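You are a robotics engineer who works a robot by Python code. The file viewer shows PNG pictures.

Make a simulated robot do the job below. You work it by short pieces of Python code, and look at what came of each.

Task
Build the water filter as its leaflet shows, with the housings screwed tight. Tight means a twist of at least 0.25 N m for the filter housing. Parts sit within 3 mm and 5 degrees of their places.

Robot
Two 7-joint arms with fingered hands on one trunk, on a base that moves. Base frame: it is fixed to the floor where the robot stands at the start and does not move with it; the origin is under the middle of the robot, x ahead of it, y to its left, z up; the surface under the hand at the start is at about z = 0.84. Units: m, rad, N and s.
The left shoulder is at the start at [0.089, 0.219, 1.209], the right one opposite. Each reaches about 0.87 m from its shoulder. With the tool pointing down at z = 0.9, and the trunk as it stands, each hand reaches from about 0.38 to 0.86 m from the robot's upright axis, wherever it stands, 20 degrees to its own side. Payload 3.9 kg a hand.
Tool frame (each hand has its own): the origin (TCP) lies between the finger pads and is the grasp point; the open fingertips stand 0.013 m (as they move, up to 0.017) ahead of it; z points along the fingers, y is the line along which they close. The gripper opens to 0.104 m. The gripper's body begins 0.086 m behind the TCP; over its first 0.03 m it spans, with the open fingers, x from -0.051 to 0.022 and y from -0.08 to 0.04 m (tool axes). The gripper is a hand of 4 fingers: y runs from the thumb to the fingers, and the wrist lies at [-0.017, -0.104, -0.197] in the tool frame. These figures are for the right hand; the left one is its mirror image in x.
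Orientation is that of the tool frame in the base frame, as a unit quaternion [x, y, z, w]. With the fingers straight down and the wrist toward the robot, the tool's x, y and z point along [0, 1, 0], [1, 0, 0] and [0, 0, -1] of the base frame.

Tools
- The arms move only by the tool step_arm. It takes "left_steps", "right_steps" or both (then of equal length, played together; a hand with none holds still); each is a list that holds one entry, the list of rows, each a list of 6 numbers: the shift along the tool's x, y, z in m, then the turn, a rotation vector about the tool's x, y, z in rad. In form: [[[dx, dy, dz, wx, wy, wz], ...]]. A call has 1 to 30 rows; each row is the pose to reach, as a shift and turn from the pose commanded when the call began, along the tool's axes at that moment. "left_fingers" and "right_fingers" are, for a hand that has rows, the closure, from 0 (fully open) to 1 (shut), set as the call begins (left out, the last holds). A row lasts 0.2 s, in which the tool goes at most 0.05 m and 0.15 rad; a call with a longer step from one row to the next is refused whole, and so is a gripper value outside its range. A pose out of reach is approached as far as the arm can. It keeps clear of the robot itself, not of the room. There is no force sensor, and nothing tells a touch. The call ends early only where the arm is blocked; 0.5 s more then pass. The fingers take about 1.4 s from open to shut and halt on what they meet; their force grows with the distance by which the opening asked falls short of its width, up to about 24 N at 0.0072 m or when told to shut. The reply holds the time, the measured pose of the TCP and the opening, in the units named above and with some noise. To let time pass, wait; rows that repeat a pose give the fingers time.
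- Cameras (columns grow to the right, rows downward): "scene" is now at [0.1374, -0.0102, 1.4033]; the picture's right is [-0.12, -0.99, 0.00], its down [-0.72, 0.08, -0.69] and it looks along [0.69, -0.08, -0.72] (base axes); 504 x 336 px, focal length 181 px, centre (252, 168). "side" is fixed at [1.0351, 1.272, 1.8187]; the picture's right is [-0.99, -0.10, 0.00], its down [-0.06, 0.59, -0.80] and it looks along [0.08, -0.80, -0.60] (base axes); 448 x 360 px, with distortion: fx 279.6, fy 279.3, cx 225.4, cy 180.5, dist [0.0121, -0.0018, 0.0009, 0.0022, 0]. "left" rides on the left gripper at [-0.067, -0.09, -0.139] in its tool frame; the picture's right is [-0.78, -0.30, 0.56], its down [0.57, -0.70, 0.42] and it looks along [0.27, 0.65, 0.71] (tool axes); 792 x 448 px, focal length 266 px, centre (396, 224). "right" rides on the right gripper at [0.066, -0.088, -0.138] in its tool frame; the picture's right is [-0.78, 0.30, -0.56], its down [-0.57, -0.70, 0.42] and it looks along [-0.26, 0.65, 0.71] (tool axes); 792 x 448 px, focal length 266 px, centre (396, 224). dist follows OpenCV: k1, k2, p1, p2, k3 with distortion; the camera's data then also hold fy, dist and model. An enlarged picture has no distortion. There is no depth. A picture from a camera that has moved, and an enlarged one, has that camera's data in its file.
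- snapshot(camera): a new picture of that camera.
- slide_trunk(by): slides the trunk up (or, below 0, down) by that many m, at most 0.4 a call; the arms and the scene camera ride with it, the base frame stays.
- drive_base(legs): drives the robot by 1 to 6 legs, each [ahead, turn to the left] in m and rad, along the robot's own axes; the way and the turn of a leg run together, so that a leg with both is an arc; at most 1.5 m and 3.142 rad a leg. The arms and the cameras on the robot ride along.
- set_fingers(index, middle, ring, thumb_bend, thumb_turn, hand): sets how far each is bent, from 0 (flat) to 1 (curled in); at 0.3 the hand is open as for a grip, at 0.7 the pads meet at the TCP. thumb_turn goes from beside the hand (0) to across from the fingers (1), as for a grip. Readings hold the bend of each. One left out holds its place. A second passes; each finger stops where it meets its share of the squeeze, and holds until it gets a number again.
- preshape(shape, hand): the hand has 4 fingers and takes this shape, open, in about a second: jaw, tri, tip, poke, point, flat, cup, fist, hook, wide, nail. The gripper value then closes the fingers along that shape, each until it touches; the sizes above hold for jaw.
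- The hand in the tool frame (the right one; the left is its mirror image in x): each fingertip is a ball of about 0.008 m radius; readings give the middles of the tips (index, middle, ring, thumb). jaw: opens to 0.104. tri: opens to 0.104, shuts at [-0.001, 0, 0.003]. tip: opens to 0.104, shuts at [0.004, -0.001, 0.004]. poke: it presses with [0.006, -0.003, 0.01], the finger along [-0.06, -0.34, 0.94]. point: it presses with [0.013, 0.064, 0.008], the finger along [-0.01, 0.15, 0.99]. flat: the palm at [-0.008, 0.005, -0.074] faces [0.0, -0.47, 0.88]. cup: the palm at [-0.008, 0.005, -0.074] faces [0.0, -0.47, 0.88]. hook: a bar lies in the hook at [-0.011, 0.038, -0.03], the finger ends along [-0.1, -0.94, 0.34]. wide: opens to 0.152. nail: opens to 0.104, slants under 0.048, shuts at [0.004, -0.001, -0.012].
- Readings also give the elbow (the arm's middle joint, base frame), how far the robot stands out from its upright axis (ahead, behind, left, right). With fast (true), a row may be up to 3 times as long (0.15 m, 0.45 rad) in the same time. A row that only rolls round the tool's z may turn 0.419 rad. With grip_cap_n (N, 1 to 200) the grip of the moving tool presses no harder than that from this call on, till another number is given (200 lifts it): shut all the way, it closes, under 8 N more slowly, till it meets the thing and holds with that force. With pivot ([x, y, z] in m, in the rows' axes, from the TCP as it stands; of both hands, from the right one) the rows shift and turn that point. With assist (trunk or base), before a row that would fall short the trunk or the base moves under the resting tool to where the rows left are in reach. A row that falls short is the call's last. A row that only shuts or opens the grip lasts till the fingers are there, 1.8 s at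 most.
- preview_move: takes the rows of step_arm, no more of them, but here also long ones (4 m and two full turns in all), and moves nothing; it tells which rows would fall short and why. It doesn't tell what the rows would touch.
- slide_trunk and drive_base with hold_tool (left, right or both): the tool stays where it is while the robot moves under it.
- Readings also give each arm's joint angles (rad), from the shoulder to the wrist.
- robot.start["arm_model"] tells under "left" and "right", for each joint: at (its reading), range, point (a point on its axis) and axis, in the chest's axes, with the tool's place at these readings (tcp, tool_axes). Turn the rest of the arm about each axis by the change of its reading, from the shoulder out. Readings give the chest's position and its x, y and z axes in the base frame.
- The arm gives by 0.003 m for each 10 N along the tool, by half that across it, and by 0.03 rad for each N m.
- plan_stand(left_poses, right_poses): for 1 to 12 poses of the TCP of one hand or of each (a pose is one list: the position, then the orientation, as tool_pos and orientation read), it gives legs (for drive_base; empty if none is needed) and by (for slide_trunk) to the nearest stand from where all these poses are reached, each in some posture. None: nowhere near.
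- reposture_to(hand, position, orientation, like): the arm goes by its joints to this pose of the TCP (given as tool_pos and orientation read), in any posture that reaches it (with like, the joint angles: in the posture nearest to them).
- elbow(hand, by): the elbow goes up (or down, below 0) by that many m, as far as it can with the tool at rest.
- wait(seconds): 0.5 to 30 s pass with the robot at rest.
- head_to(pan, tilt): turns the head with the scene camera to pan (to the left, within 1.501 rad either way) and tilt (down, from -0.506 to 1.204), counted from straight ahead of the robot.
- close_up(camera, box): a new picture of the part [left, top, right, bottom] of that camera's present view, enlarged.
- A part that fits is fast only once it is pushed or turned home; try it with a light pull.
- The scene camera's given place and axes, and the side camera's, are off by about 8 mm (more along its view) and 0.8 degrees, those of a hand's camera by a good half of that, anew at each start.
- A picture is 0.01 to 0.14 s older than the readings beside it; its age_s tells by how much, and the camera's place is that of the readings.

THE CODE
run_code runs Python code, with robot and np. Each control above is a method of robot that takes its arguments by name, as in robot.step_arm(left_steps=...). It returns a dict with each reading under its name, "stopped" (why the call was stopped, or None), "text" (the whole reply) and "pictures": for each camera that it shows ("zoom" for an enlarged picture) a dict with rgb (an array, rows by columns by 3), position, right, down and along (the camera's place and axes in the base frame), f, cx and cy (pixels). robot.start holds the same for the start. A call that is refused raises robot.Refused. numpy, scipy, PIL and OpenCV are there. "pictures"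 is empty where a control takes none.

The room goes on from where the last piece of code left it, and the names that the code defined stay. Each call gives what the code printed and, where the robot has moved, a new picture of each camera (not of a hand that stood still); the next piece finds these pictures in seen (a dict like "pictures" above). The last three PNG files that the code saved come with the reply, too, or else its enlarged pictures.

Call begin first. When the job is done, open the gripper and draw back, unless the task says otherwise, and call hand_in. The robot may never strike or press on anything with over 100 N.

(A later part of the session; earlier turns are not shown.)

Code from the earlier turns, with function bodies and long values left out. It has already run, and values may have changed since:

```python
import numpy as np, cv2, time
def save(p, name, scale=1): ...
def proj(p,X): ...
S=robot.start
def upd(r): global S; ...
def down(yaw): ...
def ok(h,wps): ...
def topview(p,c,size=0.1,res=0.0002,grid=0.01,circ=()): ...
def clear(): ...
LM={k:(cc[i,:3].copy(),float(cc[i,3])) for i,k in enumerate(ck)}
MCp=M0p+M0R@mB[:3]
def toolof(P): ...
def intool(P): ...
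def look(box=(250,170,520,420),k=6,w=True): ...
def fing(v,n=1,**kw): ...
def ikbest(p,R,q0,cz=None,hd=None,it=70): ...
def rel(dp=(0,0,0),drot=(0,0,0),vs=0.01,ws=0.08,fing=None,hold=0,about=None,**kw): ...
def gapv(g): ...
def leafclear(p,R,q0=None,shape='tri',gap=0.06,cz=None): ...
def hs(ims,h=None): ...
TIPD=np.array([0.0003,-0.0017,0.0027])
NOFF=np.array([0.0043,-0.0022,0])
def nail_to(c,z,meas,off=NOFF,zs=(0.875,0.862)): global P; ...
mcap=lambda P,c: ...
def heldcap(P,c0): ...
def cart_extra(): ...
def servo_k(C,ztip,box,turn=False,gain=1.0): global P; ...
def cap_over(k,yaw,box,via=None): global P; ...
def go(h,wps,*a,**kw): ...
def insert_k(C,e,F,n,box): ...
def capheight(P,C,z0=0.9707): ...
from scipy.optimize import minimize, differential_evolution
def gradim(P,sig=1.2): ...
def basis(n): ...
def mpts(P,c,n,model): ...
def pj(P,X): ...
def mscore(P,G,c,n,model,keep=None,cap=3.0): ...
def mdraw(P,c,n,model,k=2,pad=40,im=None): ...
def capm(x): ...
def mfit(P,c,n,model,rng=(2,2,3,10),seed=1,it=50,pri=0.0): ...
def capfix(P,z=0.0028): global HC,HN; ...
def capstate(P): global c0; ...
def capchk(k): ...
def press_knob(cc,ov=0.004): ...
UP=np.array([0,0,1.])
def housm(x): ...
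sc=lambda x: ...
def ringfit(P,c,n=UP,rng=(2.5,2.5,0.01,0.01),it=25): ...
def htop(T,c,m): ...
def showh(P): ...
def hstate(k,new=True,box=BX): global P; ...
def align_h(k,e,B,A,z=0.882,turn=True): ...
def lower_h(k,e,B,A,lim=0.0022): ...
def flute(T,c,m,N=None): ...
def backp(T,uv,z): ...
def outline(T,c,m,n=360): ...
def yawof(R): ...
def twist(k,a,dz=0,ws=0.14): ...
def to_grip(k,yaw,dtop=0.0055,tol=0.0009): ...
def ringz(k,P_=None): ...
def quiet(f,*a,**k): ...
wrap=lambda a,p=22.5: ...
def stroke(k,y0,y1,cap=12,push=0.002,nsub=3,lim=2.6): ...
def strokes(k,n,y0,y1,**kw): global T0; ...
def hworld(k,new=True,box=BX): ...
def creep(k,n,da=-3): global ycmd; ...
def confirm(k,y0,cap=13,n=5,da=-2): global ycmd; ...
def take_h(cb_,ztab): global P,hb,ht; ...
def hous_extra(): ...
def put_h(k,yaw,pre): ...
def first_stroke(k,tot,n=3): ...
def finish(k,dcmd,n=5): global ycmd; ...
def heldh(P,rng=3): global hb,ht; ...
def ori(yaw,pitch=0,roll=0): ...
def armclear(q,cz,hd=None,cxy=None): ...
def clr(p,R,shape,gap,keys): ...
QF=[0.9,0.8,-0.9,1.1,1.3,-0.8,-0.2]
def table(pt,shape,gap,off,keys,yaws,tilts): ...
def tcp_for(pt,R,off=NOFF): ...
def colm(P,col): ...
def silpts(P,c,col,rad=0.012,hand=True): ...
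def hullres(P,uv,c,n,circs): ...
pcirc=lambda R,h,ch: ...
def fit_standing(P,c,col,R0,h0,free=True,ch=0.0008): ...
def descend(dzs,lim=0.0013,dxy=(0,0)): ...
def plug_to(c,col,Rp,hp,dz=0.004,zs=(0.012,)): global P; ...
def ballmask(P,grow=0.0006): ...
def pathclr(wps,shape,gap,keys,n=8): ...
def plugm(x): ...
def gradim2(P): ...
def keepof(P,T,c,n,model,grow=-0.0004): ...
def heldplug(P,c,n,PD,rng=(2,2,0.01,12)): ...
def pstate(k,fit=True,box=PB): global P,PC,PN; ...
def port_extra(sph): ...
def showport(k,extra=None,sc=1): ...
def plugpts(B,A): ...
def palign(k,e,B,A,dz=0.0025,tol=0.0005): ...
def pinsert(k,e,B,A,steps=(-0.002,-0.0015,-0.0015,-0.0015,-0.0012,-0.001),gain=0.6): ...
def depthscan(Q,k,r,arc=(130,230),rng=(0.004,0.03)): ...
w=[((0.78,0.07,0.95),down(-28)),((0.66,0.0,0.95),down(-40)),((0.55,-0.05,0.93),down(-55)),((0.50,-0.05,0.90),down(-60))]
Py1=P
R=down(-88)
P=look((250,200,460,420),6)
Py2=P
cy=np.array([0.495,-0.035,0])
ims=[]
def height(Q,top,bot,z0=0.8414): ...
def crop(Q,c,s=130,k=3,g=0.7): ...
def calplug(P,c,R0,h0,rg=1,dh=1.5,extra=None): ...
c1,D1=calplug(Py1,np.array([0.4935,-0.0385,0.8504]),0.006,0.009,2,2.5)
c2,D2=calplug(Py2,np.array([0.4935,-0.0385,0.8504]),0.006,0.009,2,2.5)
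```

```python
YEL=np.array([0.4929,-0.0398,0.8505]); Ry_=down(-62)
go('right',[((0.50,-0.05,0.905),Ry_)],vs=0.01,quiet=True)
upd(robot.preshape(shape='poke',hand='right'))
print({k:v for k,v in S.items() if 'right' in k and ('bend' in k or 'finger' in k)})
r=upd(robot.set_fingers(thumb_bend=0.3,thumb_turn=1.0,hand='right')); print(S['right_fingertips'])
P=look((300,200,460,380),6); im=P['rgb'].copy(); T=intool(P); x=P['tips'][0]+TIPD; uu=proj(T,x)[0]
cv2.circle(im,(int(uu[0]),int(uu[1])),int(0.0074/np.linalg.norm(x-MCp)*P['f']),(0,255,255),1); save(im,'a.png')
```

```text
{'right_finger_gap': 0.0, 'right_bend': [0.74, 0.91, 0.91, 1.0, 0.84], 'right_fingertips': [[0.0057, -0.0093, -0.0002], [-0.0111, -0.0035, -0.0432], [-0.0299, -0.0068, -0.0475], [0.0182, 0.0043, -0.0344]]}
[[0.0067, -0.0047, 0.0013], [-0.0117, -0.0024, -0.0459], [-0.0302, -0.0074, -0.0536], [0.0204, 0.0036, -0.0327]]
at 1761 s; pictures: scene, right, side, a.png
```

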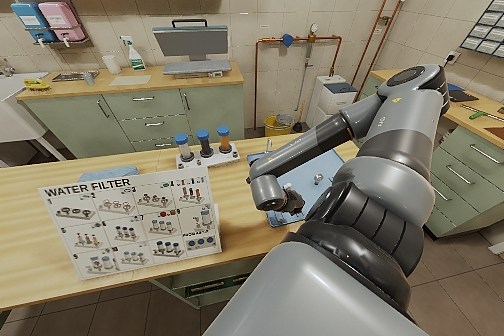

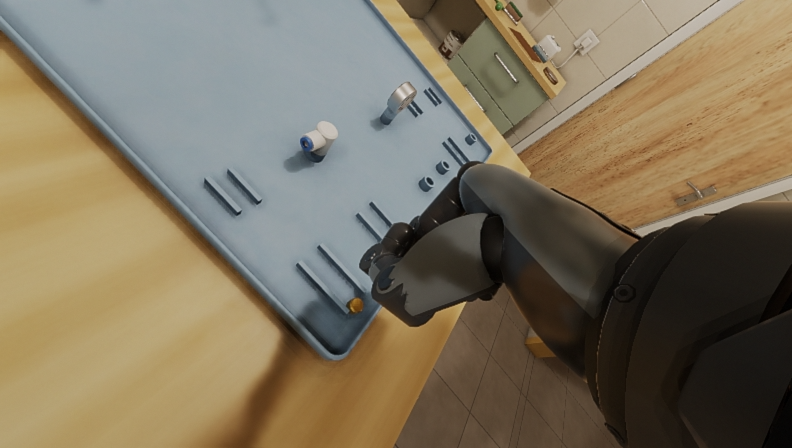

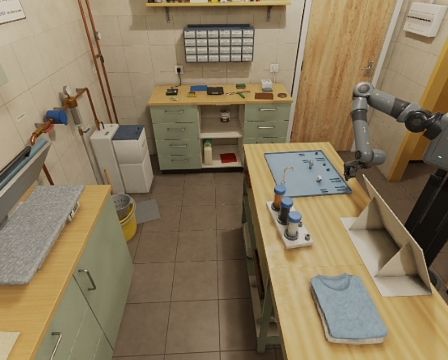

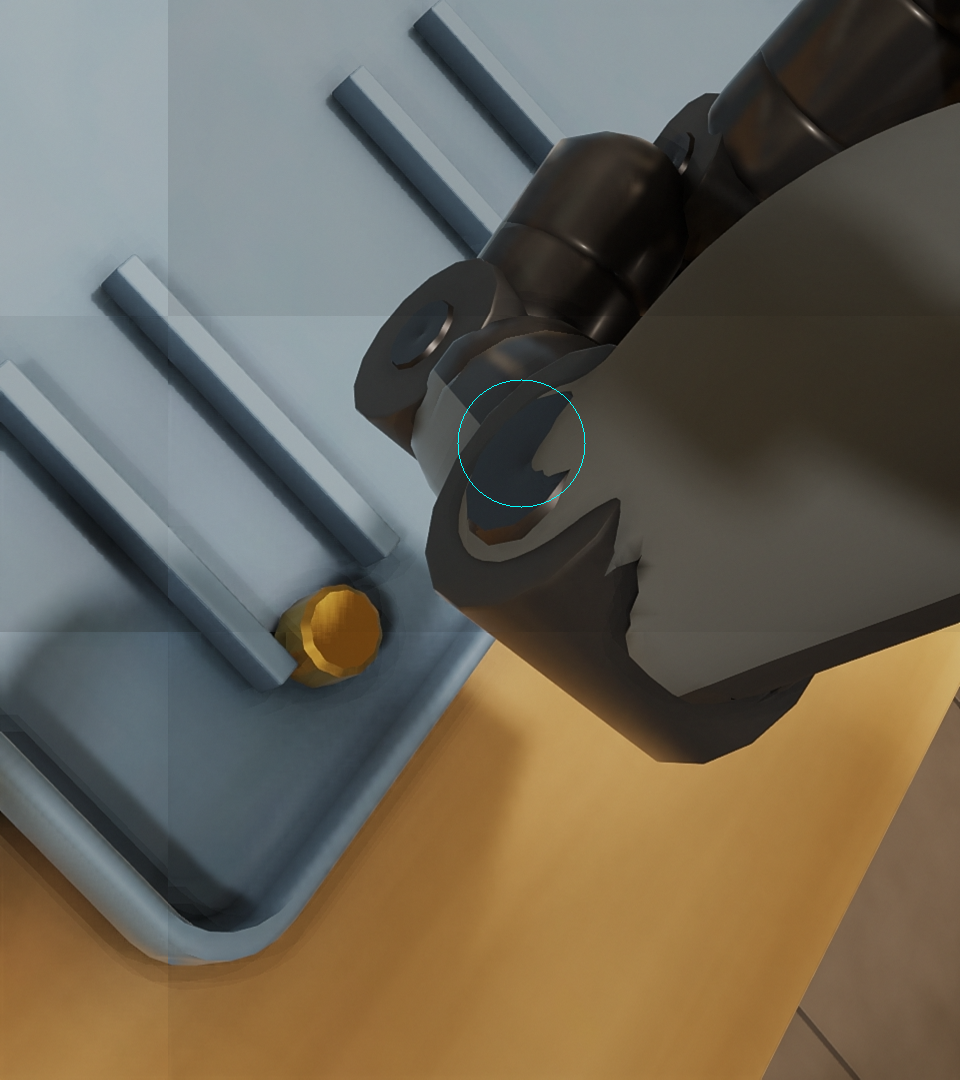

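```python
fing(None,1,grip_cap_n=20)
upd(robot.preshape(shape='tip',hand='right')); fing(gapv(0.008),3); print(S['right_bend'],S['right_fingertips'])
r=upd(robot.set_fingers(thumb_bend=0.2,hand='right')); print(S['right_bend'],S['right_fingertips']); print(r['text'][:300])
P=look((300,200,460,380),6); im=P['rgb'].copy(); T=intool(P); x=P['tips'][0]+TIPD; uu=proj(T,x)[0]
cv2.circle(im,(int(uu[0]),int(uu[1])),int(0.0074/np.linalg.norm(x-MCp)*P['f']),(0,255,255),1); save(im,'a.png')
```

```text
[0.68, 0.93, 0.95, 0.67, 1.0] [[0.0073, 0.0111, 0.0034], [-0.0113, -0.0025, -0.0453], [-0.031, -0.0063, -0.0538], [-0.0001, -0.0125, 0.0031]]
[0.67, 0.93, 0.95, 0.35, 1.0] [[0.0073, 0.0111, 0.0034], [-0.0113, -0.0025, -0.0453], [-0.031, -0.0063, -0.0538], [-0.008, -0.0613, -0.0007]]
time: 1766.0
left_tool_pos: [0.1566, 0.7293, 1.4288]
left_orientation: [0.378, 0.926, 0.001, 0.0]
left_finger_gap: 0.1037
left_shape: jaw
left_bend: [0.3, 0.3, 0.3, 0.3, 0.98]
left_fingertips: [[-0.0119, 0.0595, 0.0023], [0.0108, 0.0596, 0.0039], [0.0351, 0.06, 0.0001], [-0.0004, -0.0596, 0.0008]]
l
at 1767 s; pictures: scene, right, side, a.png
```

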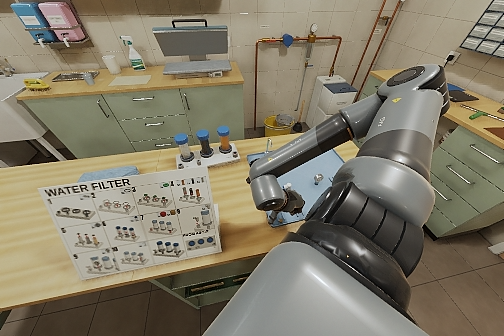

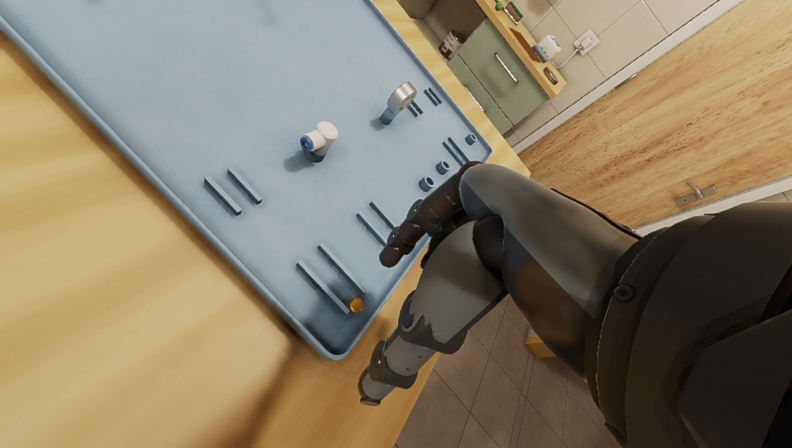

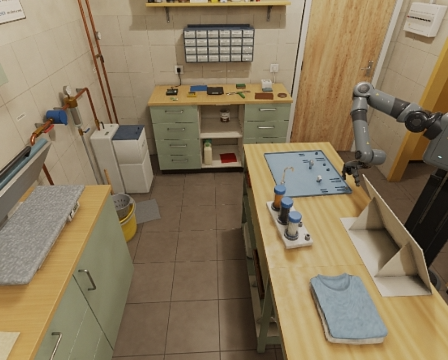

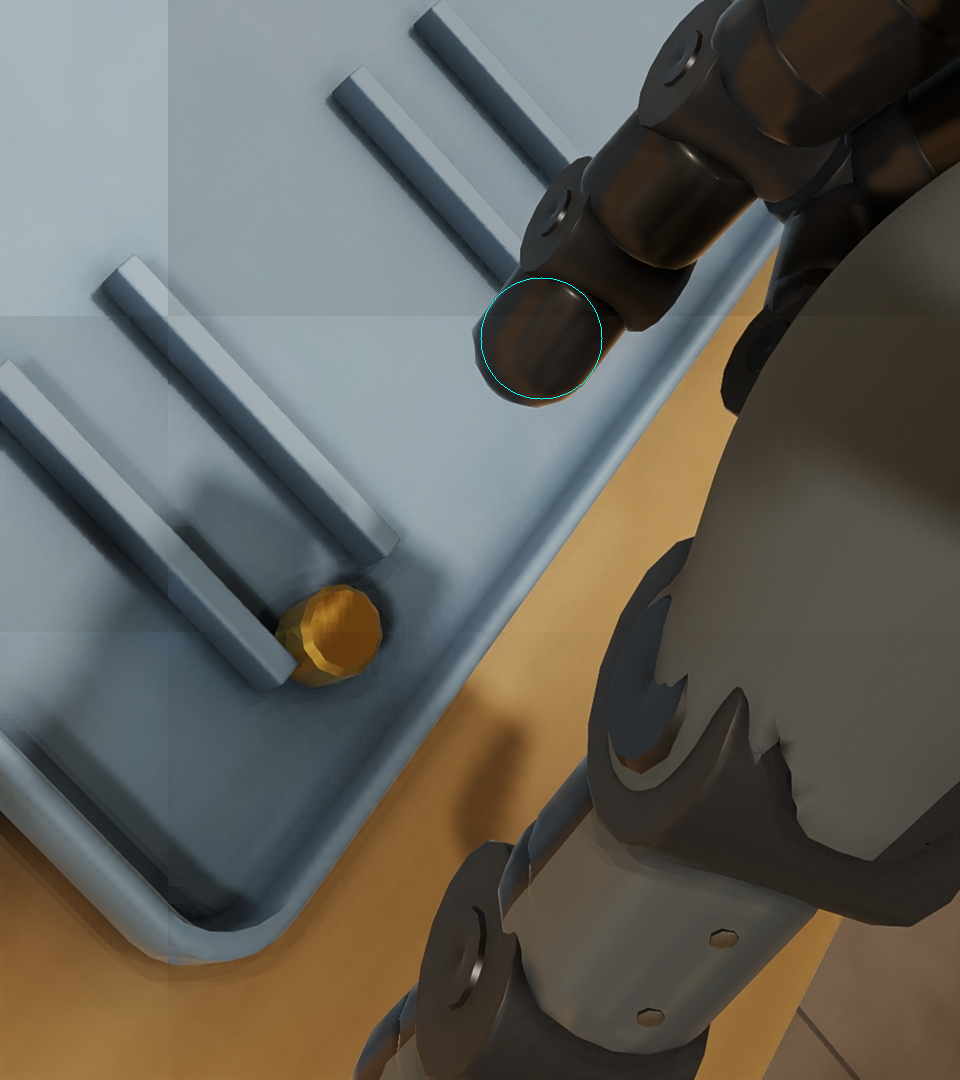

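```python
ua=np.array([np.cos(np.radians(11.7)),np.sin(np.radians(11.7)),0]); ul=np.cross(UP,ua); IOFF=np.array(S['right_fingertips'][0])+TIPD+[0,-0.0003,0.0002]
Rk=ori(-62,-15,0); YD=(0.0061,0.0091,0.00105)
def findy(P,c,rg=2.5):
    G=gradim2(P); mod=plugm(YD)[:2]; keep=keepof(P,P,c,UP,mod)
    r=differential_evolution(lambda x:-mscore(P,G,c+[x[0]/1e3,x[1]/1e3,0],UP,mod,keep,cap=2.5),[(-rg,rg),(-rg,rg)],seed=1,maxiter=25,popsize=15,tol=1e-4)
    cc=c+[r.x[0]/1e3,r.x[1]/1e3,0]; print('yellow',cc,'score %.2f'%-r.fun); return cc
w=[(tcp_for(YEL-ua*0.003+[0,0,0.035],Rk,IOFF),Rk),(tcp_for(YEL-ua*0.003+[0,0,0.016],Rk,IOFF),Rk)]
assert ok('right',w+[(tcp_for(YEL-ua*0.003,Rk,IOFF),Rk),(tcp_for(YEL+ua*0.08,Rk,IOFF),Rk)]); go('right',w,vs=0.01,quiet=True); print(clear())
P=look((330,210,450,340)); c=findy(P,YEL); im=[P['rgb']]; t,R=toolof(P); b=t+R@IOFF; print((b-c)*1000)
rel(c-ua*0.003+[0,0,0.0105]-b,vs=0.003); P=look((330,210,450,340)); c=findy(P,c,1.5); t,R=toolof(P); b=t+R@IOFF; print((b-c)*1000,(b-c)@ua,(b-c)@ul); im+=[P['rgb']]
save(hs(im),'a.png')
```

```text
elbow [ 0.477 -0.227  1.35 ] leaf 0.210 q [0.134, 1.955, -0.904, 2.395, -2.08, 1.131, -0.358]
yellow [ 0.4927 -0.0376  0.8505] score 0.90
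[-0.4609 -2.1793 16.092 ]
yellow [ 0.493  -0.0389  0.8505] score 0.90
[-3.6246  0.0026 11.6789] -0.0035487352817201432 0.0007376009900822702
at 1770 s; pictures: scene, right, side, a.png
```

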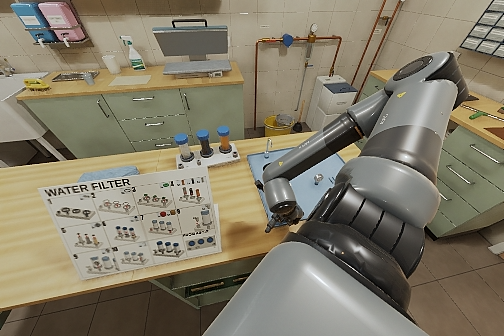

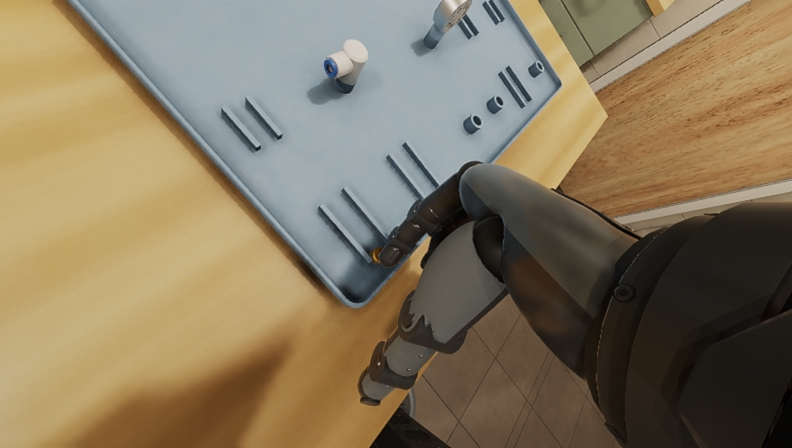

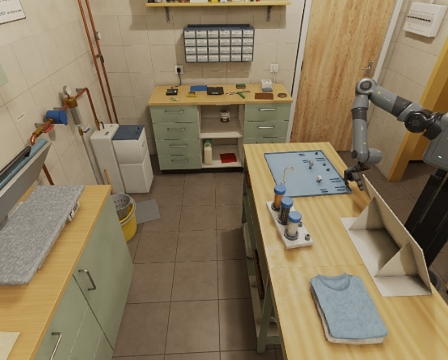

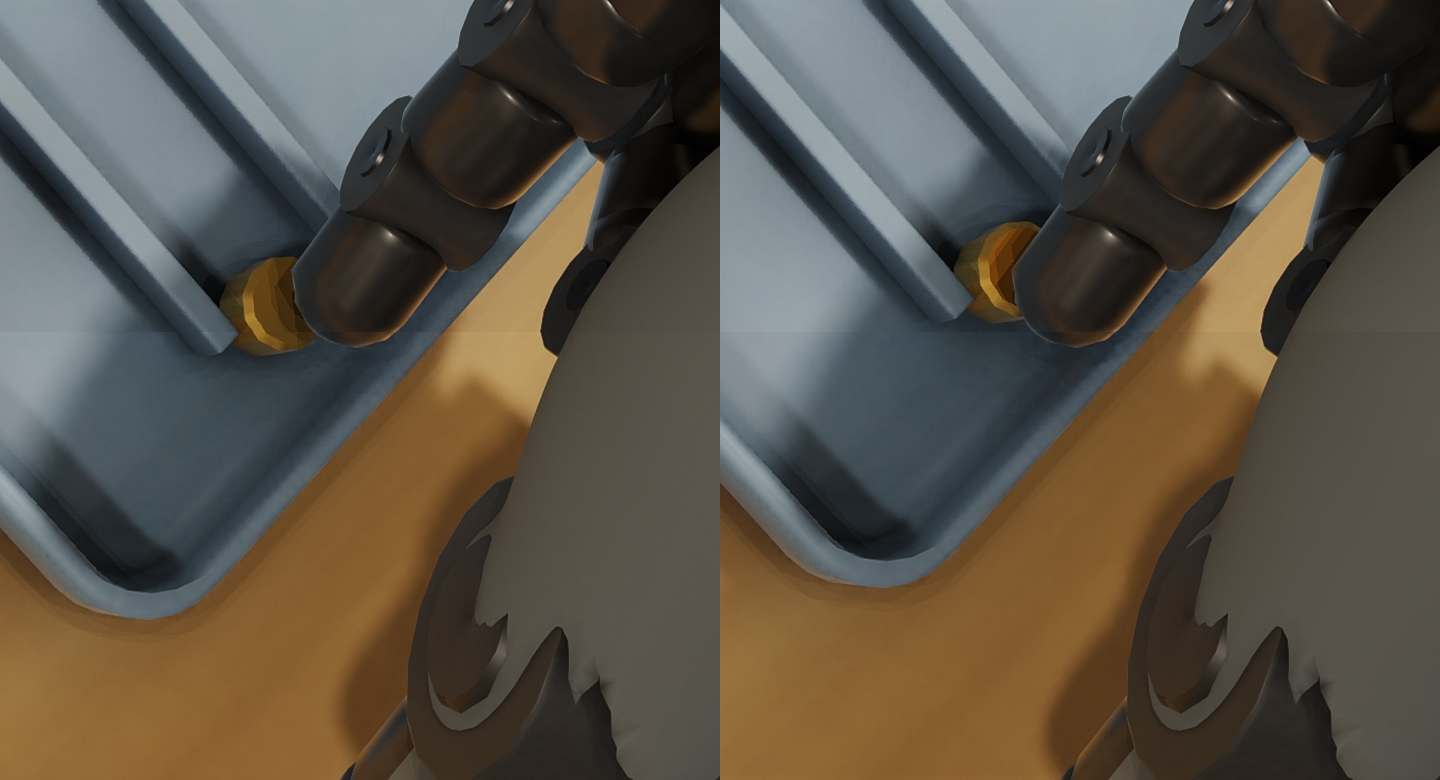

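```python
ov=descend([-0.003,-0.0012,-0.001],lim=0.0009,dxy=(ua*0.0007-ul*0.0007)[:2])
P=look((330,210,450,340)); t,R=toolof(P); b=t+R@IOFF; print((b-c)*1000); im=[P['rgb']]
rel(ua*0.012-ul*0.002,vs=0.002)
P=look((330,210,450,340)); t,R=toolof(P); b=t+R@IOFF; print((b-c)*1000); im+=[P['rgb']]
save(hs(im),'a.png')
```

```text
cmd 0.8677 is 0.8685
cmd 0.8665 is 0.8679
[-3.2119 -1.376   8.9942]
[ 7.9139 -0.2308  7.9763]
at 1775 s; pictures: scene, right, side, a.png
```

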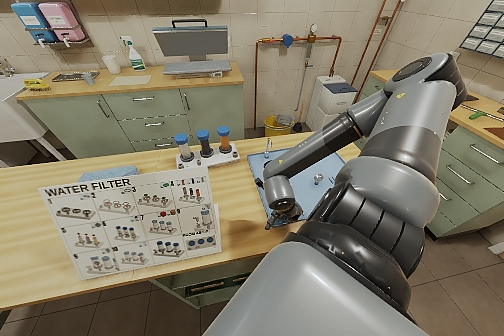

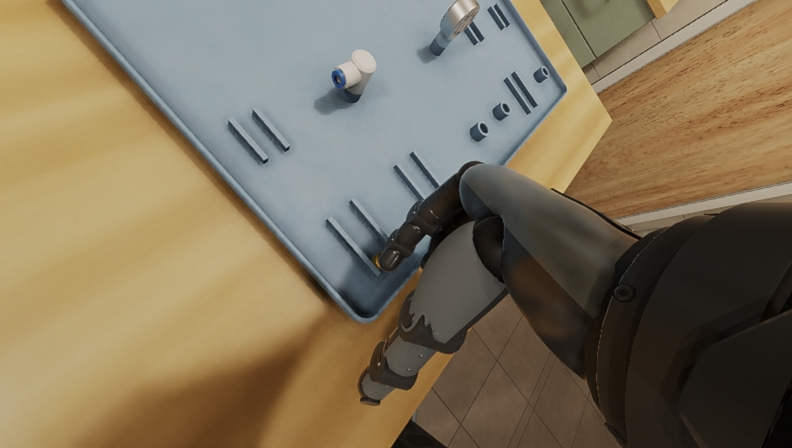

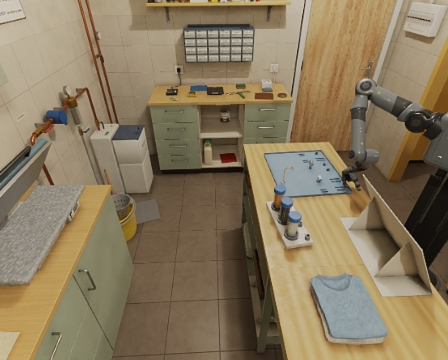

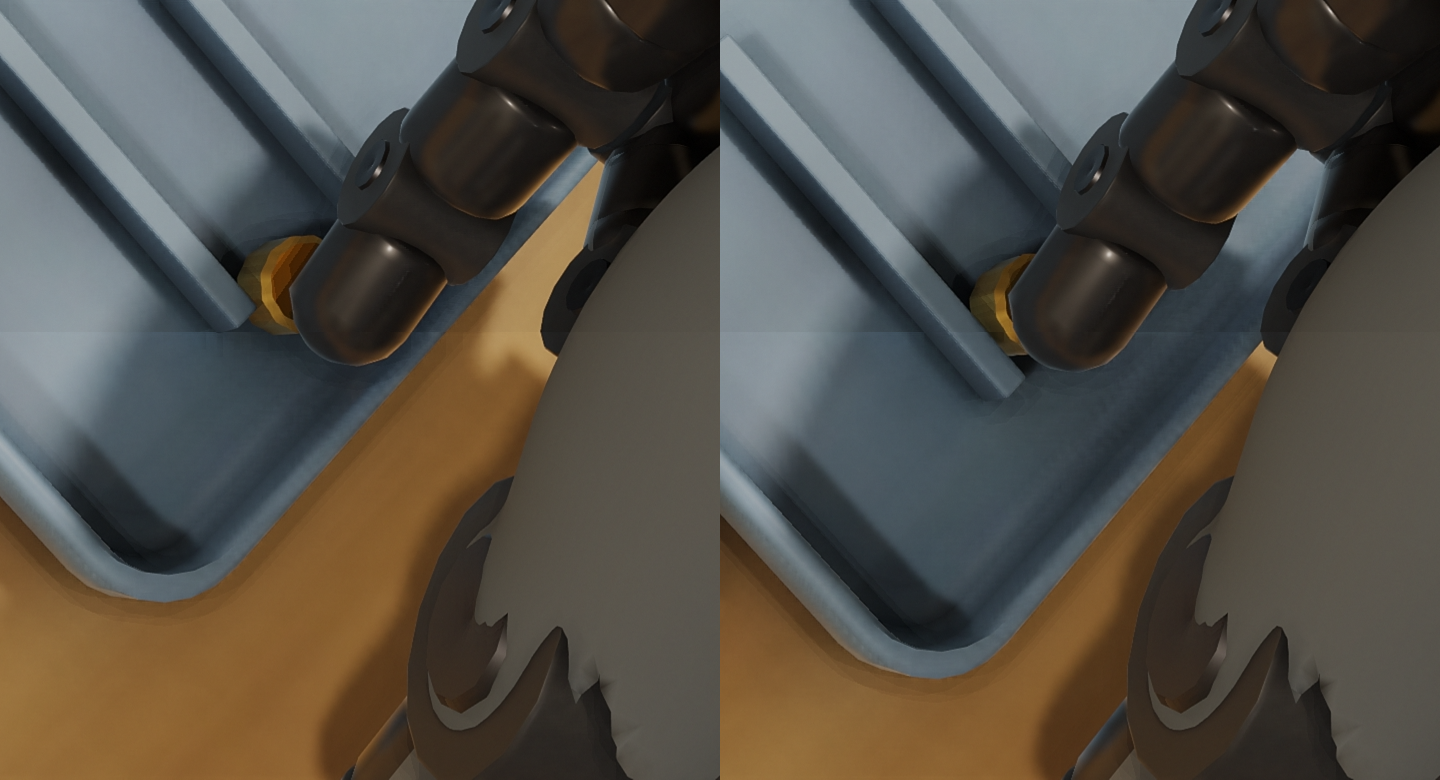

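```python
rel([0,0,0.005],vs=0.003); rel(-ua*0.012,vs=0.004)
P=look((330,210,450,340)); c=findy(P,c+ua*0.0095-ul*0.0015,3); t,R=toolof(P); IOFF=np.array(S['right_fingertips'][0])+TIPD+[0,-0.0003,0.0002]; b=t+R@IOFF; print(IOFF,(c-YEL)@ua,(c-YEL)@ul); im=[P['rgb']]
d=c-ua*0.0140+ul*0.0003-b; rel([d[0],d[1],0.8585-b[2]],vs=0.003)
P=look((330,210,450,340)); c=findy(P,c,1.5); t,R=toolof(P); b=t+R@IOFF; d=c-ua*0.0140+ul*0.0003-b; print(d*1000)
ov=descend([0.8555-b[2],-0.0022],lim=0.0014,dxy=d[:2]*0.7)
if ov: rel([0,0,ov])
for i in range(3):
    rel(ua*0.008 if i==0 else ua*0.02,vs=0.003); P=look((330,210,450,340)); t,R=toolof(P); IOFF=np.array(S['right_fingertips'][0])+TIPD+[0,-0.0003,0.0002]; b=t+R@IOFF
    g=b+ua*0.012; g[2]=0.8505; c=findy(P,g,4); print('ball a %.1f l %.1f z %.4f  plug a %.1f l %.1f'%((b-YEL)@ua*1e3,(b-YEL)@ul*1e3,b[2],(c-YEL)@ua*1e3,(c-YEL)@ul*1e3)); im+=[P['rgb']]
    if abs((c-b)@ul)>0.0045: break
save(hs(im,450),'a.png')
```

```text
yellow [ 0.5035 -0.039   0.8505] score 0.99
[0.0084 0.0083 0.0069] 0.010491331440069581 -0.0013661129701963003
yellow [ 0.5031 -0.0395  0.8505] score 0.97
[-0.2885 -0.3707 -9.2123]
cmd 0.8643 is 0.8642
cmd 0.8621 is 0.8619
yellow [ 0.5082 -0.0371  0.8505] score 0.98
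ball a 3.2 l -0.7 z 0.8543  plug a 15.6 l -0.4
yellow [ 0.5277 -0.0303  0.8505] score 0.99
ball a 23.8 l -0.8 z 0.8527  plug a 36.0 l 2.2
yellow [ 0.5462 -0.0268  0.8505] score 0.99
ball a 42.9 l -0.6 z 0.8539  plug a 54.8 l 2.0
at 1787 s; pictures: scene, right, side, a.png
```

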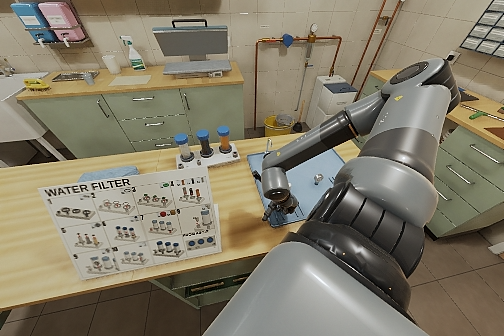

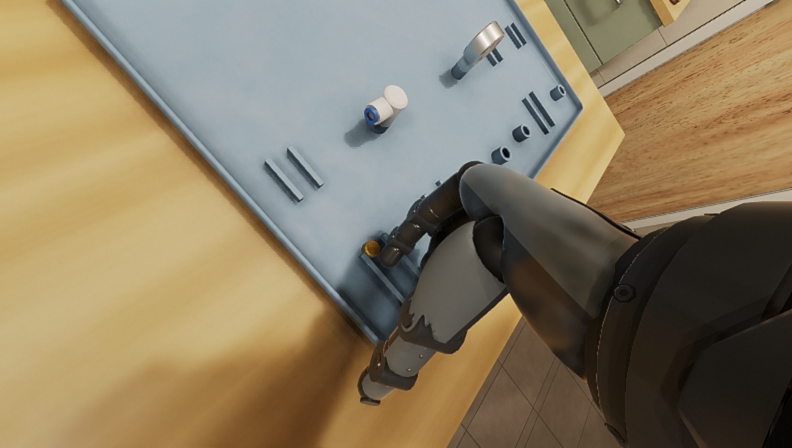

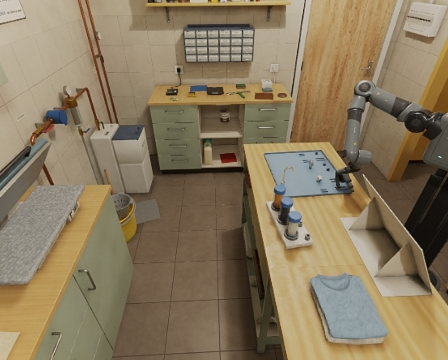

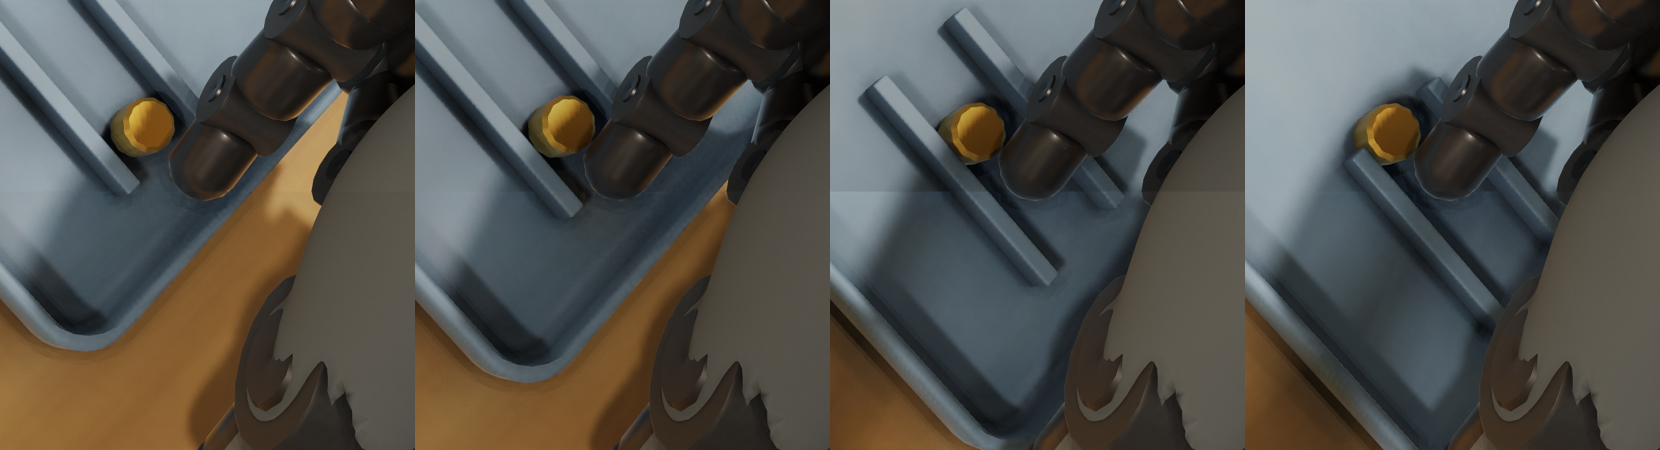

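```python
im=[]
for i in range(4):
    lt=min((c-YEL)@ul+0.0012,0.0022 if (b-YEL)@ua<0.058 else 0.008)
    rel(ua*0.008+ul*(lt-(b-YEL)@ul)*0.8,vs=0.003); P=look((330,210,450,340)); t,R=toolof(P); b=t+R@IOFF
    g=b+ua*0.012; g[2]=0.8505; c=findy(P,g,4.5); print('ball a %.1f l %.1f z %.4f  plug a %.1f l %.1f'%((b-YEL)@ua*1e3,(b-YEL)@ul*1e3,b[2],(c-YEL)@ua*1e3,(c-YEL)@ul*1e3)); im+=[P['rgb']]
    if abs((c-b)@ul)>0.0045: break
rel(-ua*0.002); rel([0,0,0.03],vs=0.008)
P=look((250,170,450,340),5); c=findy(P,c,2); Y2=c.copy()
save(hs(im[-2:]+[topview(P,[*c[:2],0.8478],0.14,0.0003,circ=())],470),'a.png')
```

```text
yellow [ 0.5557 -0.0239  0.8505] score 0.99
ball a 52.3 l 0.1 z 0.8515  plug a 64.7 l 2.9
yellow [ 0.5617 -0.0195  0.8505] score 0.98
ball a 59.4 l 3.1 z 0.8529  plug a 71.5 l 6.0
yellow [ 0.5678 -0.0151  0.8505] score 0.98
ball a 66.2 l 6.3 z 0.8521  plug a 78.4 l 9.0
yellow [ 0.5767 -0.0116  0.8505] score 0.99
ball a 75.7 l 7.6 z 0.8530  plug a 87.8 l 10.6
yellow [ 0.5761 -0.0111  0.8505] score 0.97
at 1795 s; pictures: scene, right, side, a.png
```

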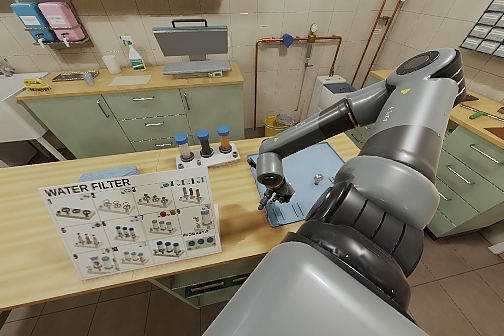

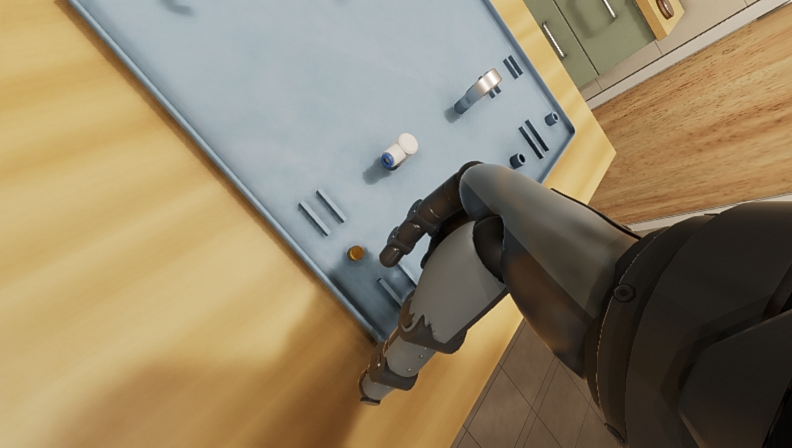

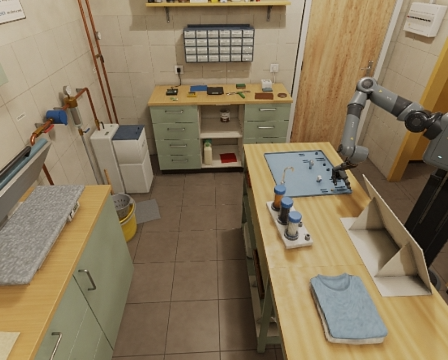

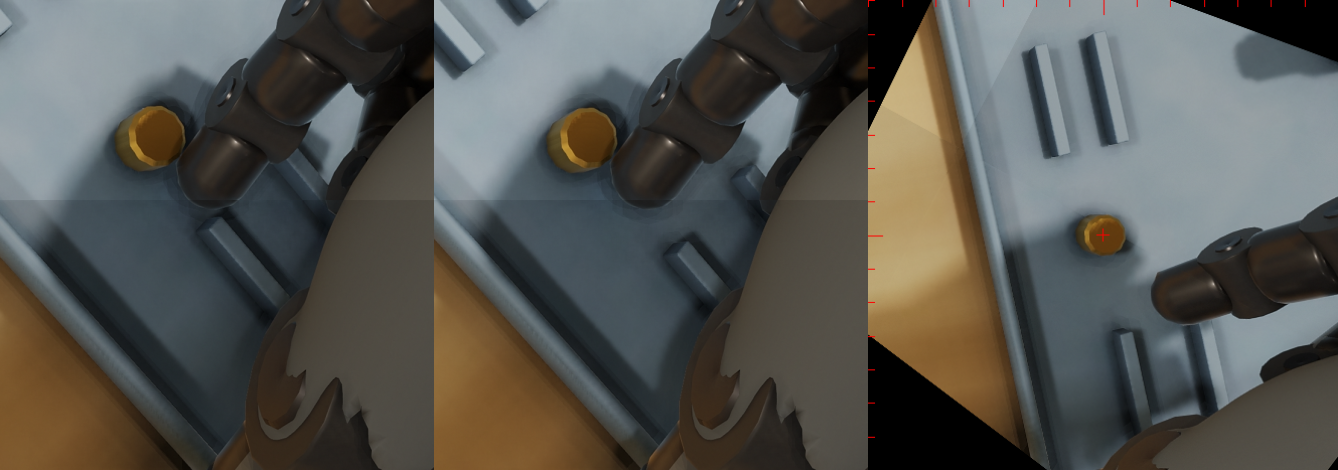

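```python
rel([0,0,0.01]); upd(robot.preshape(shape='tip',hand='right')); fing(gapv(0.016),3,grip_cap_n=20); print(S['right_fingertips'],S['right_finger_gap'])
tp=np.array(S['right_fingertips']); TOFF=(tp[0]+tp[3])/2+TIPD
Rk=down(-65); w=[(tcp_for(Y2+[0,0,0.03],Rk,TOFF),Rk),(tcp_for(Y2+[0,0,0.013],Rk,TOFF),Rk)]; assert ok('right',w); go('right',w,vs=0.008,quiet=True)
P=look((330,210,450,340)); c=findy(P,Y2,3); t,R=toolof(P); d=c+[0,0,0.002]-(t+R@TOFF); print(d*1000); im=[P['rgb']]
ov=descend([d[2]+0.004,-0.002,-0.002],dxy=d[:2]*0.8)
if ov: rel([0,0,ov])
P=look((330,210,450,340)); c=findy(P,c,2); t,R=toolof(P); e=t+R@TOFF-c; print(e*1000); im+=[P['rgb']]
assert np.abs(e[:2]).max()<0.002
fing(gapv(0.009),3,grip_cap_n=2); print(S['right_finger_gap'])
for i in range(2):
    d=-ul*0.0125; rel(d,vs=0.003); P=look((330,210,450,340)); c=findy(P,c+d,3); t,R=toolof(P); e=t+R@TOFF-c; print(e*1000,S['right_finger_gap']); im+=[P['rgb']]
    if np.abs(e[:2]).max()>0.004: break
fing(gapv(0.018),2); rel([0,0,0.012],vs=0.004); P=look((330,210,450,340)); c=findy(P,c,2); Y2=c.copy(); rel([0,0,0.03],vs=0.01)
save(hs(im,450),'a.png')
```

```text
[[0.0075, 0.0149, 0.0038], [-0.0113, -0.0025, -0.0453], [-0.031, -0.0063, -0.0538], [0.0003, -0.0166, 0.0027]] 0.015
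yellow [ 0.5772 -0.0115  0.8505] score 0.99
[ -0.5392  -1.2164 -11.2339]
cmd 0.8626 is 0.8635
cmd 0.8606 is 0.8611
cmd 0.8586 is 0.8585
yellow [ 0.5771 -0.0123  0.8505] score 1.00
[-0.7838  0.1506  2.092 ]
0.0085
yellow [ 0.5788 -0.0226  0.8505] score 0.78
[-0.2666 -0.824   3.6924] 0.0092
yellow [ 0.5819 -0.0343  0.8505] score 0.91
[-0.4164 -1.3554  3.8956] 0.0054
yellow [ 0.5822 -0.0338  0.8505] score 0.99
at 1815 s; pictures: scene, right, side, a.png
```

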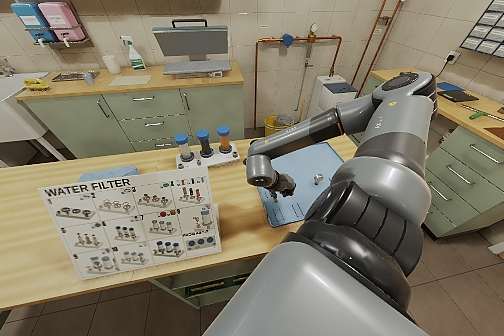

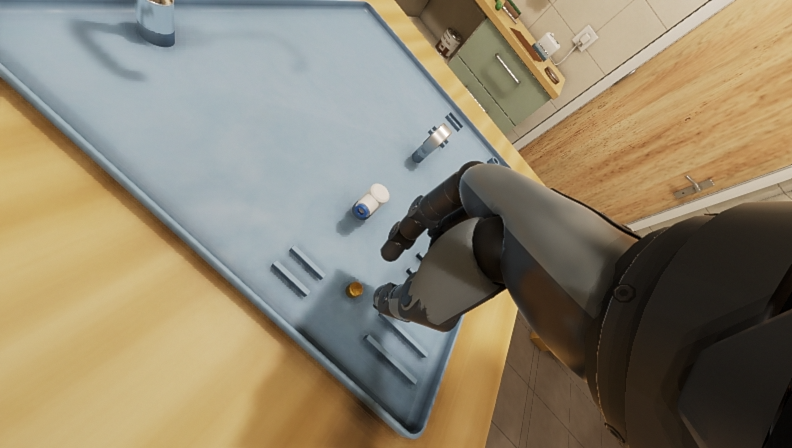

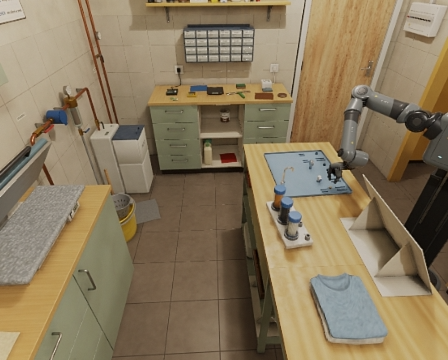

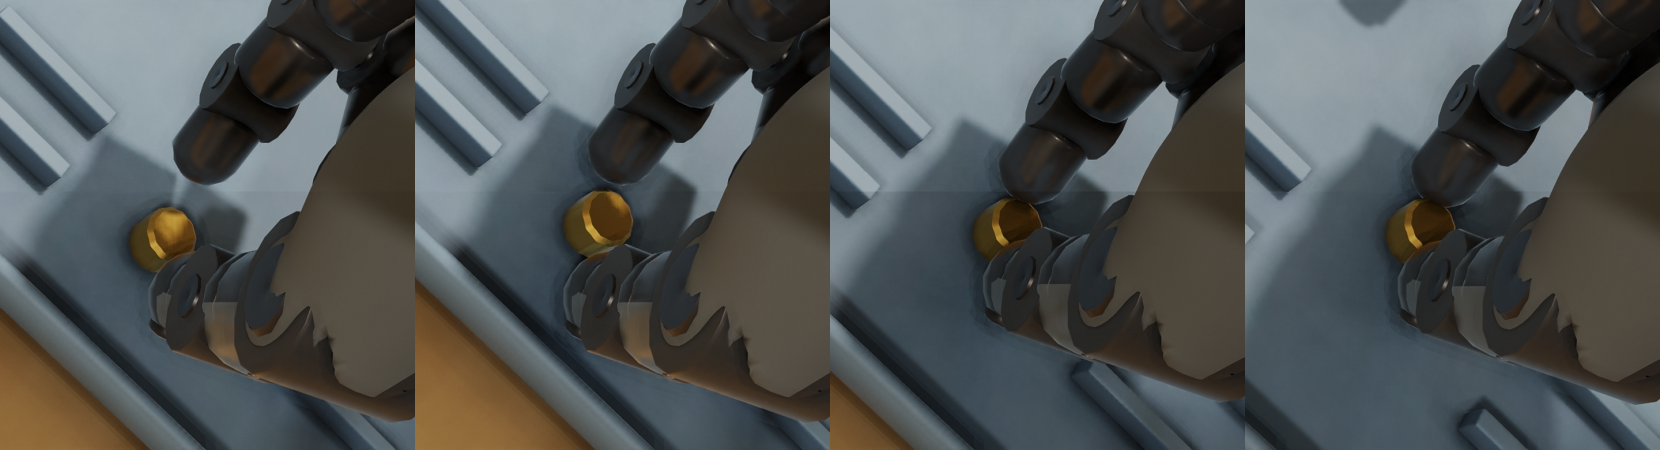

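```python
def ikrep(pt,R,off,cz=None,seeds=(QF,[0.6,1.6,-1.0,1.7,1.2,-0.5,-0.3],[0.3,2.0,-1.2,1.8,1.5,-0.3,-1.0])):
    cz=cz or S['chest position'][2]; p=np.array(pt)-R@np.array(off); best=None
    for sd in seeds:
        r=ikbest(p,R,sd,cz=cz,it=40)
        if r is not None and (best is None or r[1]>best[1]): best=r
    if best is None: return 'none'
    return 'm%.2f j%d leaf %.3f/%.3f el %s q%s'%(best[1],best[2],armclear(best[0],cz)[0],leafclear(p,R),best[3].round(2),best[0].round(1))
I_=LM['in'][0]; G_=LM['gp'][0]
for yaw,roll in ((85,15),(90,15),(95,15),(90,18),(100,18),(106,18)):
    R=ori(yaw,0,roll); print('IN plug',yaw,roll,'%d'%(1e3*clr(I_-R@NOFF,R,'nail',0.014,['s1','s2'])[0]),ikrep(I_,R,NOFF))
for pt in ((0.70,0.14,0.844),(0.72,-0.04,0.846),(0.66,0.12,0.844)):
    for yaw in (45,60,75,90): print('pick',pt,yaw,ikrep(pt,ori(yaw,0,16),NOFF))
TO=np.array([0.004,-0.0023,0.0056])
print('elbow at IN'); TL=[(0,0),(0,5),(0,10),(0,15),(0,20),(0,25),(10,0),(10,10),(10,20),(20,0),(20,10),(30,0),(30,10)]
table(I_+[0,0,0.012],'tip',0.028,TO,['s1','s2'],(16,30,45,55),TL); table(I_+[-0.0025,0.008,0.013],'tip',0.046,TO,['s1','s2'],(106.6,),TL)
print('gauge'); table(G_+[0,0,0.031],'tip',0.044,TO,['s1','s2'],(106.6,-73.4),TL); table(G_+[0,0,0.038],'tip',0.022,TO,['s1','s2'],(16.6,),TL)
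```

```text
IN plug 85 15 7 m1.21 j4 leaf 0.120/0.134 el [ 0.55 -0.01  1.16] q[ 0.9  0.9 -1.1  1.2  1.1 -0.6 -0.2]
IN plug 90 15 8 m1.19 j4 leaf 0.125/0.139 el [ 0.55 -0.01  1.17] q[ 0.9  0.9 -1.   1.2  1.3 -0.6 -0.4]
IN plug 95 15 9 m1.15 j4 leaf 0.128/0.145 el [ 0.55 -0.01  1.17] q[ 0.9  0.9 -1.   1.2  1.4 -0.7 -0.6]
IN plug 90 18 11 m1.23 j4 leaf 0.121/0.137 el [ 0.55 -0.02  1.17] q[ 0.9  0.9 -1.1  1.3  1.2 -0.6 -0.3]
IN plug 100 18 12 m1.16 j4 leaf 0.130/0.150 el [ 0.55 -0.01  1.17] q[ 0.9  0.9 -1.   1.2  1.4 -0.6 -0.7]
IN plug 106 18 13 m1.10 j4 leaf 0.133/0.159 el [ 0.55 -0.    1.17] q[ 0.9  0.9 -1.   1.1  1.6 -0.7 -0.9]
pick (0.7, 0.14, 0.844) 45 m0.58 j4 leaf 0.139/0.070 el [ 0.49 -0.21  1.17] q[ 0.1  1.3 -0.8  1.9  0.2 -0.8  1. ]
pick (0.7, 0.14, 0.844) 60 m0.60 j4 leaf 0.166/0.092 el [ 0.5  -0.21  1.21] q[ 0.2  1.5 -0.9  1.9  0.3 -0.5  1. ]
pick (0.7, 0.14, 0.844) 75 m0.63 j4 leaf 0.193/0.124 el [ 0.5  -0.21  1.22] q[ 0.2  1.5 -0.9  1.9  0.4 -0.3  0.6]
pick (0.7, 0.14, 0.844) 90 m0.62 j4 leaf 0.217/0.157 el [ 0.5  -0.21  1.22] q[ 0.2  1.5 -0.8  1.9  1.1 -0.3 -0.2]
pick (0.72, -0.04, 0.846) 45 m0.71 j4 leaf 0.304/0.217 el [ 0.47 -0.25  1.3 ] q[-0.4  1.8 -0.6  1.8 -0.4 -0.3  1.9]
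pick (0.72, -0.04, 0.846) 60 m0.45 j1 leaf 0.332/0.252 el [ 0.44 -0.28  1.27] q[-0.7  1.6 -0.2  1.8 -0.2 -0.1  1.3]
pick (0.72, -0.04, 0.846) 75 m0.59 j4 leaf 0.357/0.285 el [ 0.48 -0.23  1.33] q[ 0.   1.9 -1.   1.9  1.7  0.1 -0.5]
pick (0.72, -0.04, 0.846) 90 m0.54 j1 leaf 0.378/0.283 el [ 0.44 -0.28  1.25] q[-0.6  1.5  0.   1.7  2.1 -0.5 -1.4]
pick (0.66, 0.12, 0.844) 45 m0.46 j4 leaf 0.136/0.052 el [ 0.48 -0.23  1.19] q[-0.   1.4 -0.7  2.1  0.1 -0.9  1.1]
pick (0.66, 0.12, 0.844) 60 m0.49 j4 leaf 0.163/0.083 el [ 0.5  -0.22  1.25] q[ 0.2  1.6 -1.1  2.   0.  -0.5  1.2]
pick (0.66, 0.12, 0.844) 75 m0.54 j4 leaf 0.188/0.119 el [ 0.5  -0.23  1.25] q[ 0.2  1.6 -1.   2.   0.1 -0.3  1. ]
pick (0.66, 0.12, 0.844) 90 m0.54 j4 leaf 0.211/0.148 el [ 0.5  -0.22  1.26] q[ 0.2  1.6 -1.   2.   0.5 -0.1  0.4]
elbow at IN
        0/0    0/5   0/10   0/15   0/20   0/25   10/0  10/10  10/20   20/0  20/10   30/0  30/10
  16    -13    -13    -12    -12    -11    -11    -10    -10     -8     -2      0      6      9
  30    -14    -13    -12    -11    -11     -8    -12    -11     -7    -11     -6     -2      2
  45    -14    -13    -10     -6     -2      1    -13    -10     -2    -11     -7     -9     -1
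  55    -14     -8     -4      0      3      8    -13     -5      3    -11     -5    -10     -2
        0/0    0/5   0/10   0/15   0/20   0/25   10/0  10/10  10/20   20/0  20/10   30/0  30/10
 106      0      5     11     18     22     23     -6      4     15    -14      1    -26     -2
gauge
        0/0    0/5   0/10   0/15   0/20   0/25   10/0  10/10  10/20   20/0  20/10   30/0  30/10
 106    -12    -10     -7     -3      1      5    -11     -4      3     -6      0     -6      0
 -73     13      7      0     -5    -12    -14     15      1    -12     16      1     19      4
        0/0    0/5   0/10   0/15   0/20   0/25   10/0  10/10  10/20   20/0  20/10   30/0  30/10
  16    -12    -11    -11    -10    -12    -12    -10     -6     -4     -2      2      7     11
at 1815 s; pictures: none, as the robot has not moved
```

```python
upd(robot.preshape(shape='nail',hand='right')); fing(gapv(0.014),3,grip_cap_n=20)
Rk=down(-70); w=[(tcp_for(Y2+[0,0,0.03],Rk),Rk),(tcp_for(Y2+[0,0,0.010],Rk),Rk)]; assert ok('right',w); go('right',w,vs=0.008,quiet=True)
def yplug_to(c,dz=0.0042):
    global P
    P=look((345,225,435,325)); c=findy(P,c,3); t,R=toolof(P); d=tcp_for(c-[0,0,dz],R)-t; print('d',d*1000)
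    rel([d[0]*0.9,d[1]*0.9,d[2]+0.006],vs=0.004)
    P=look((345,225,435,325)); c=findy(P,c,2); t,R=toolof(P); d=tcp_for(c-[0,0,dz],R)-t; print('d',d*1000)
    rel([d[0]*0.7,d[1]*0.7,d[2]],vs=0.003); dz_sum=0
    for i in range(5):
        P=look((345,225,435,325)); c=findy(P,c,2); t,R=toolof(P); d=tcp_for(c-[0,0,dz],R)-t; dt=R.T@d; print('d',d*1000,'tool',dt*1000)
        if abs(dt[0])<0.0006 and abs(dt[1])<0.0015 and abs(d[2])<0.0007 or i==4: break
        if d[2]<-0.002 or dz_sum<-0.002: print('blocked?'); break
        rel(d*0.6); dz_sum+=d[2]*0.6
    return c
c=yplug_to(Y2); Pq=P; cq,PD=calplug(Pq,c,0.0061,0.0091,1,1.2)
save(hs([P['rgb'],mdraw(Pq,cq,UP,plugm(PD),3)]),'a.png')
```

```text
yellow [ 0.5828 -0.0326  0.8505] score 1.00
d [ -1.8225   0.9222 -14.3727]
yellow [ 0.5822 -0.0337  0.8505] score 0.93
d [ 0.0639  0.0811 -6.4352]
yellow [ 0.5824 -0.033   0.8505] score 0.95
d [-0.493   0.6567  1.0956] tool [-0.2321 -0.7867 -1.0963]
yellow [ 0.5816 -0.0333  0.8505] score 0.93
d [-0.803  -1.1841 -1.3136] tool [-1.1676  0.8299  1.3116]
yellow [ 0.5818 -0.0336  0.8505] score 0.99
d [ 0.0657 -0.2971 -0.3319] tool [-0.0425  0.3012  0.332 ]
[0.21 0.51 5.96 9.65 1.04] -0.9855969981004925
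at 1825 s; pictures: scene, right, side, a.png
```

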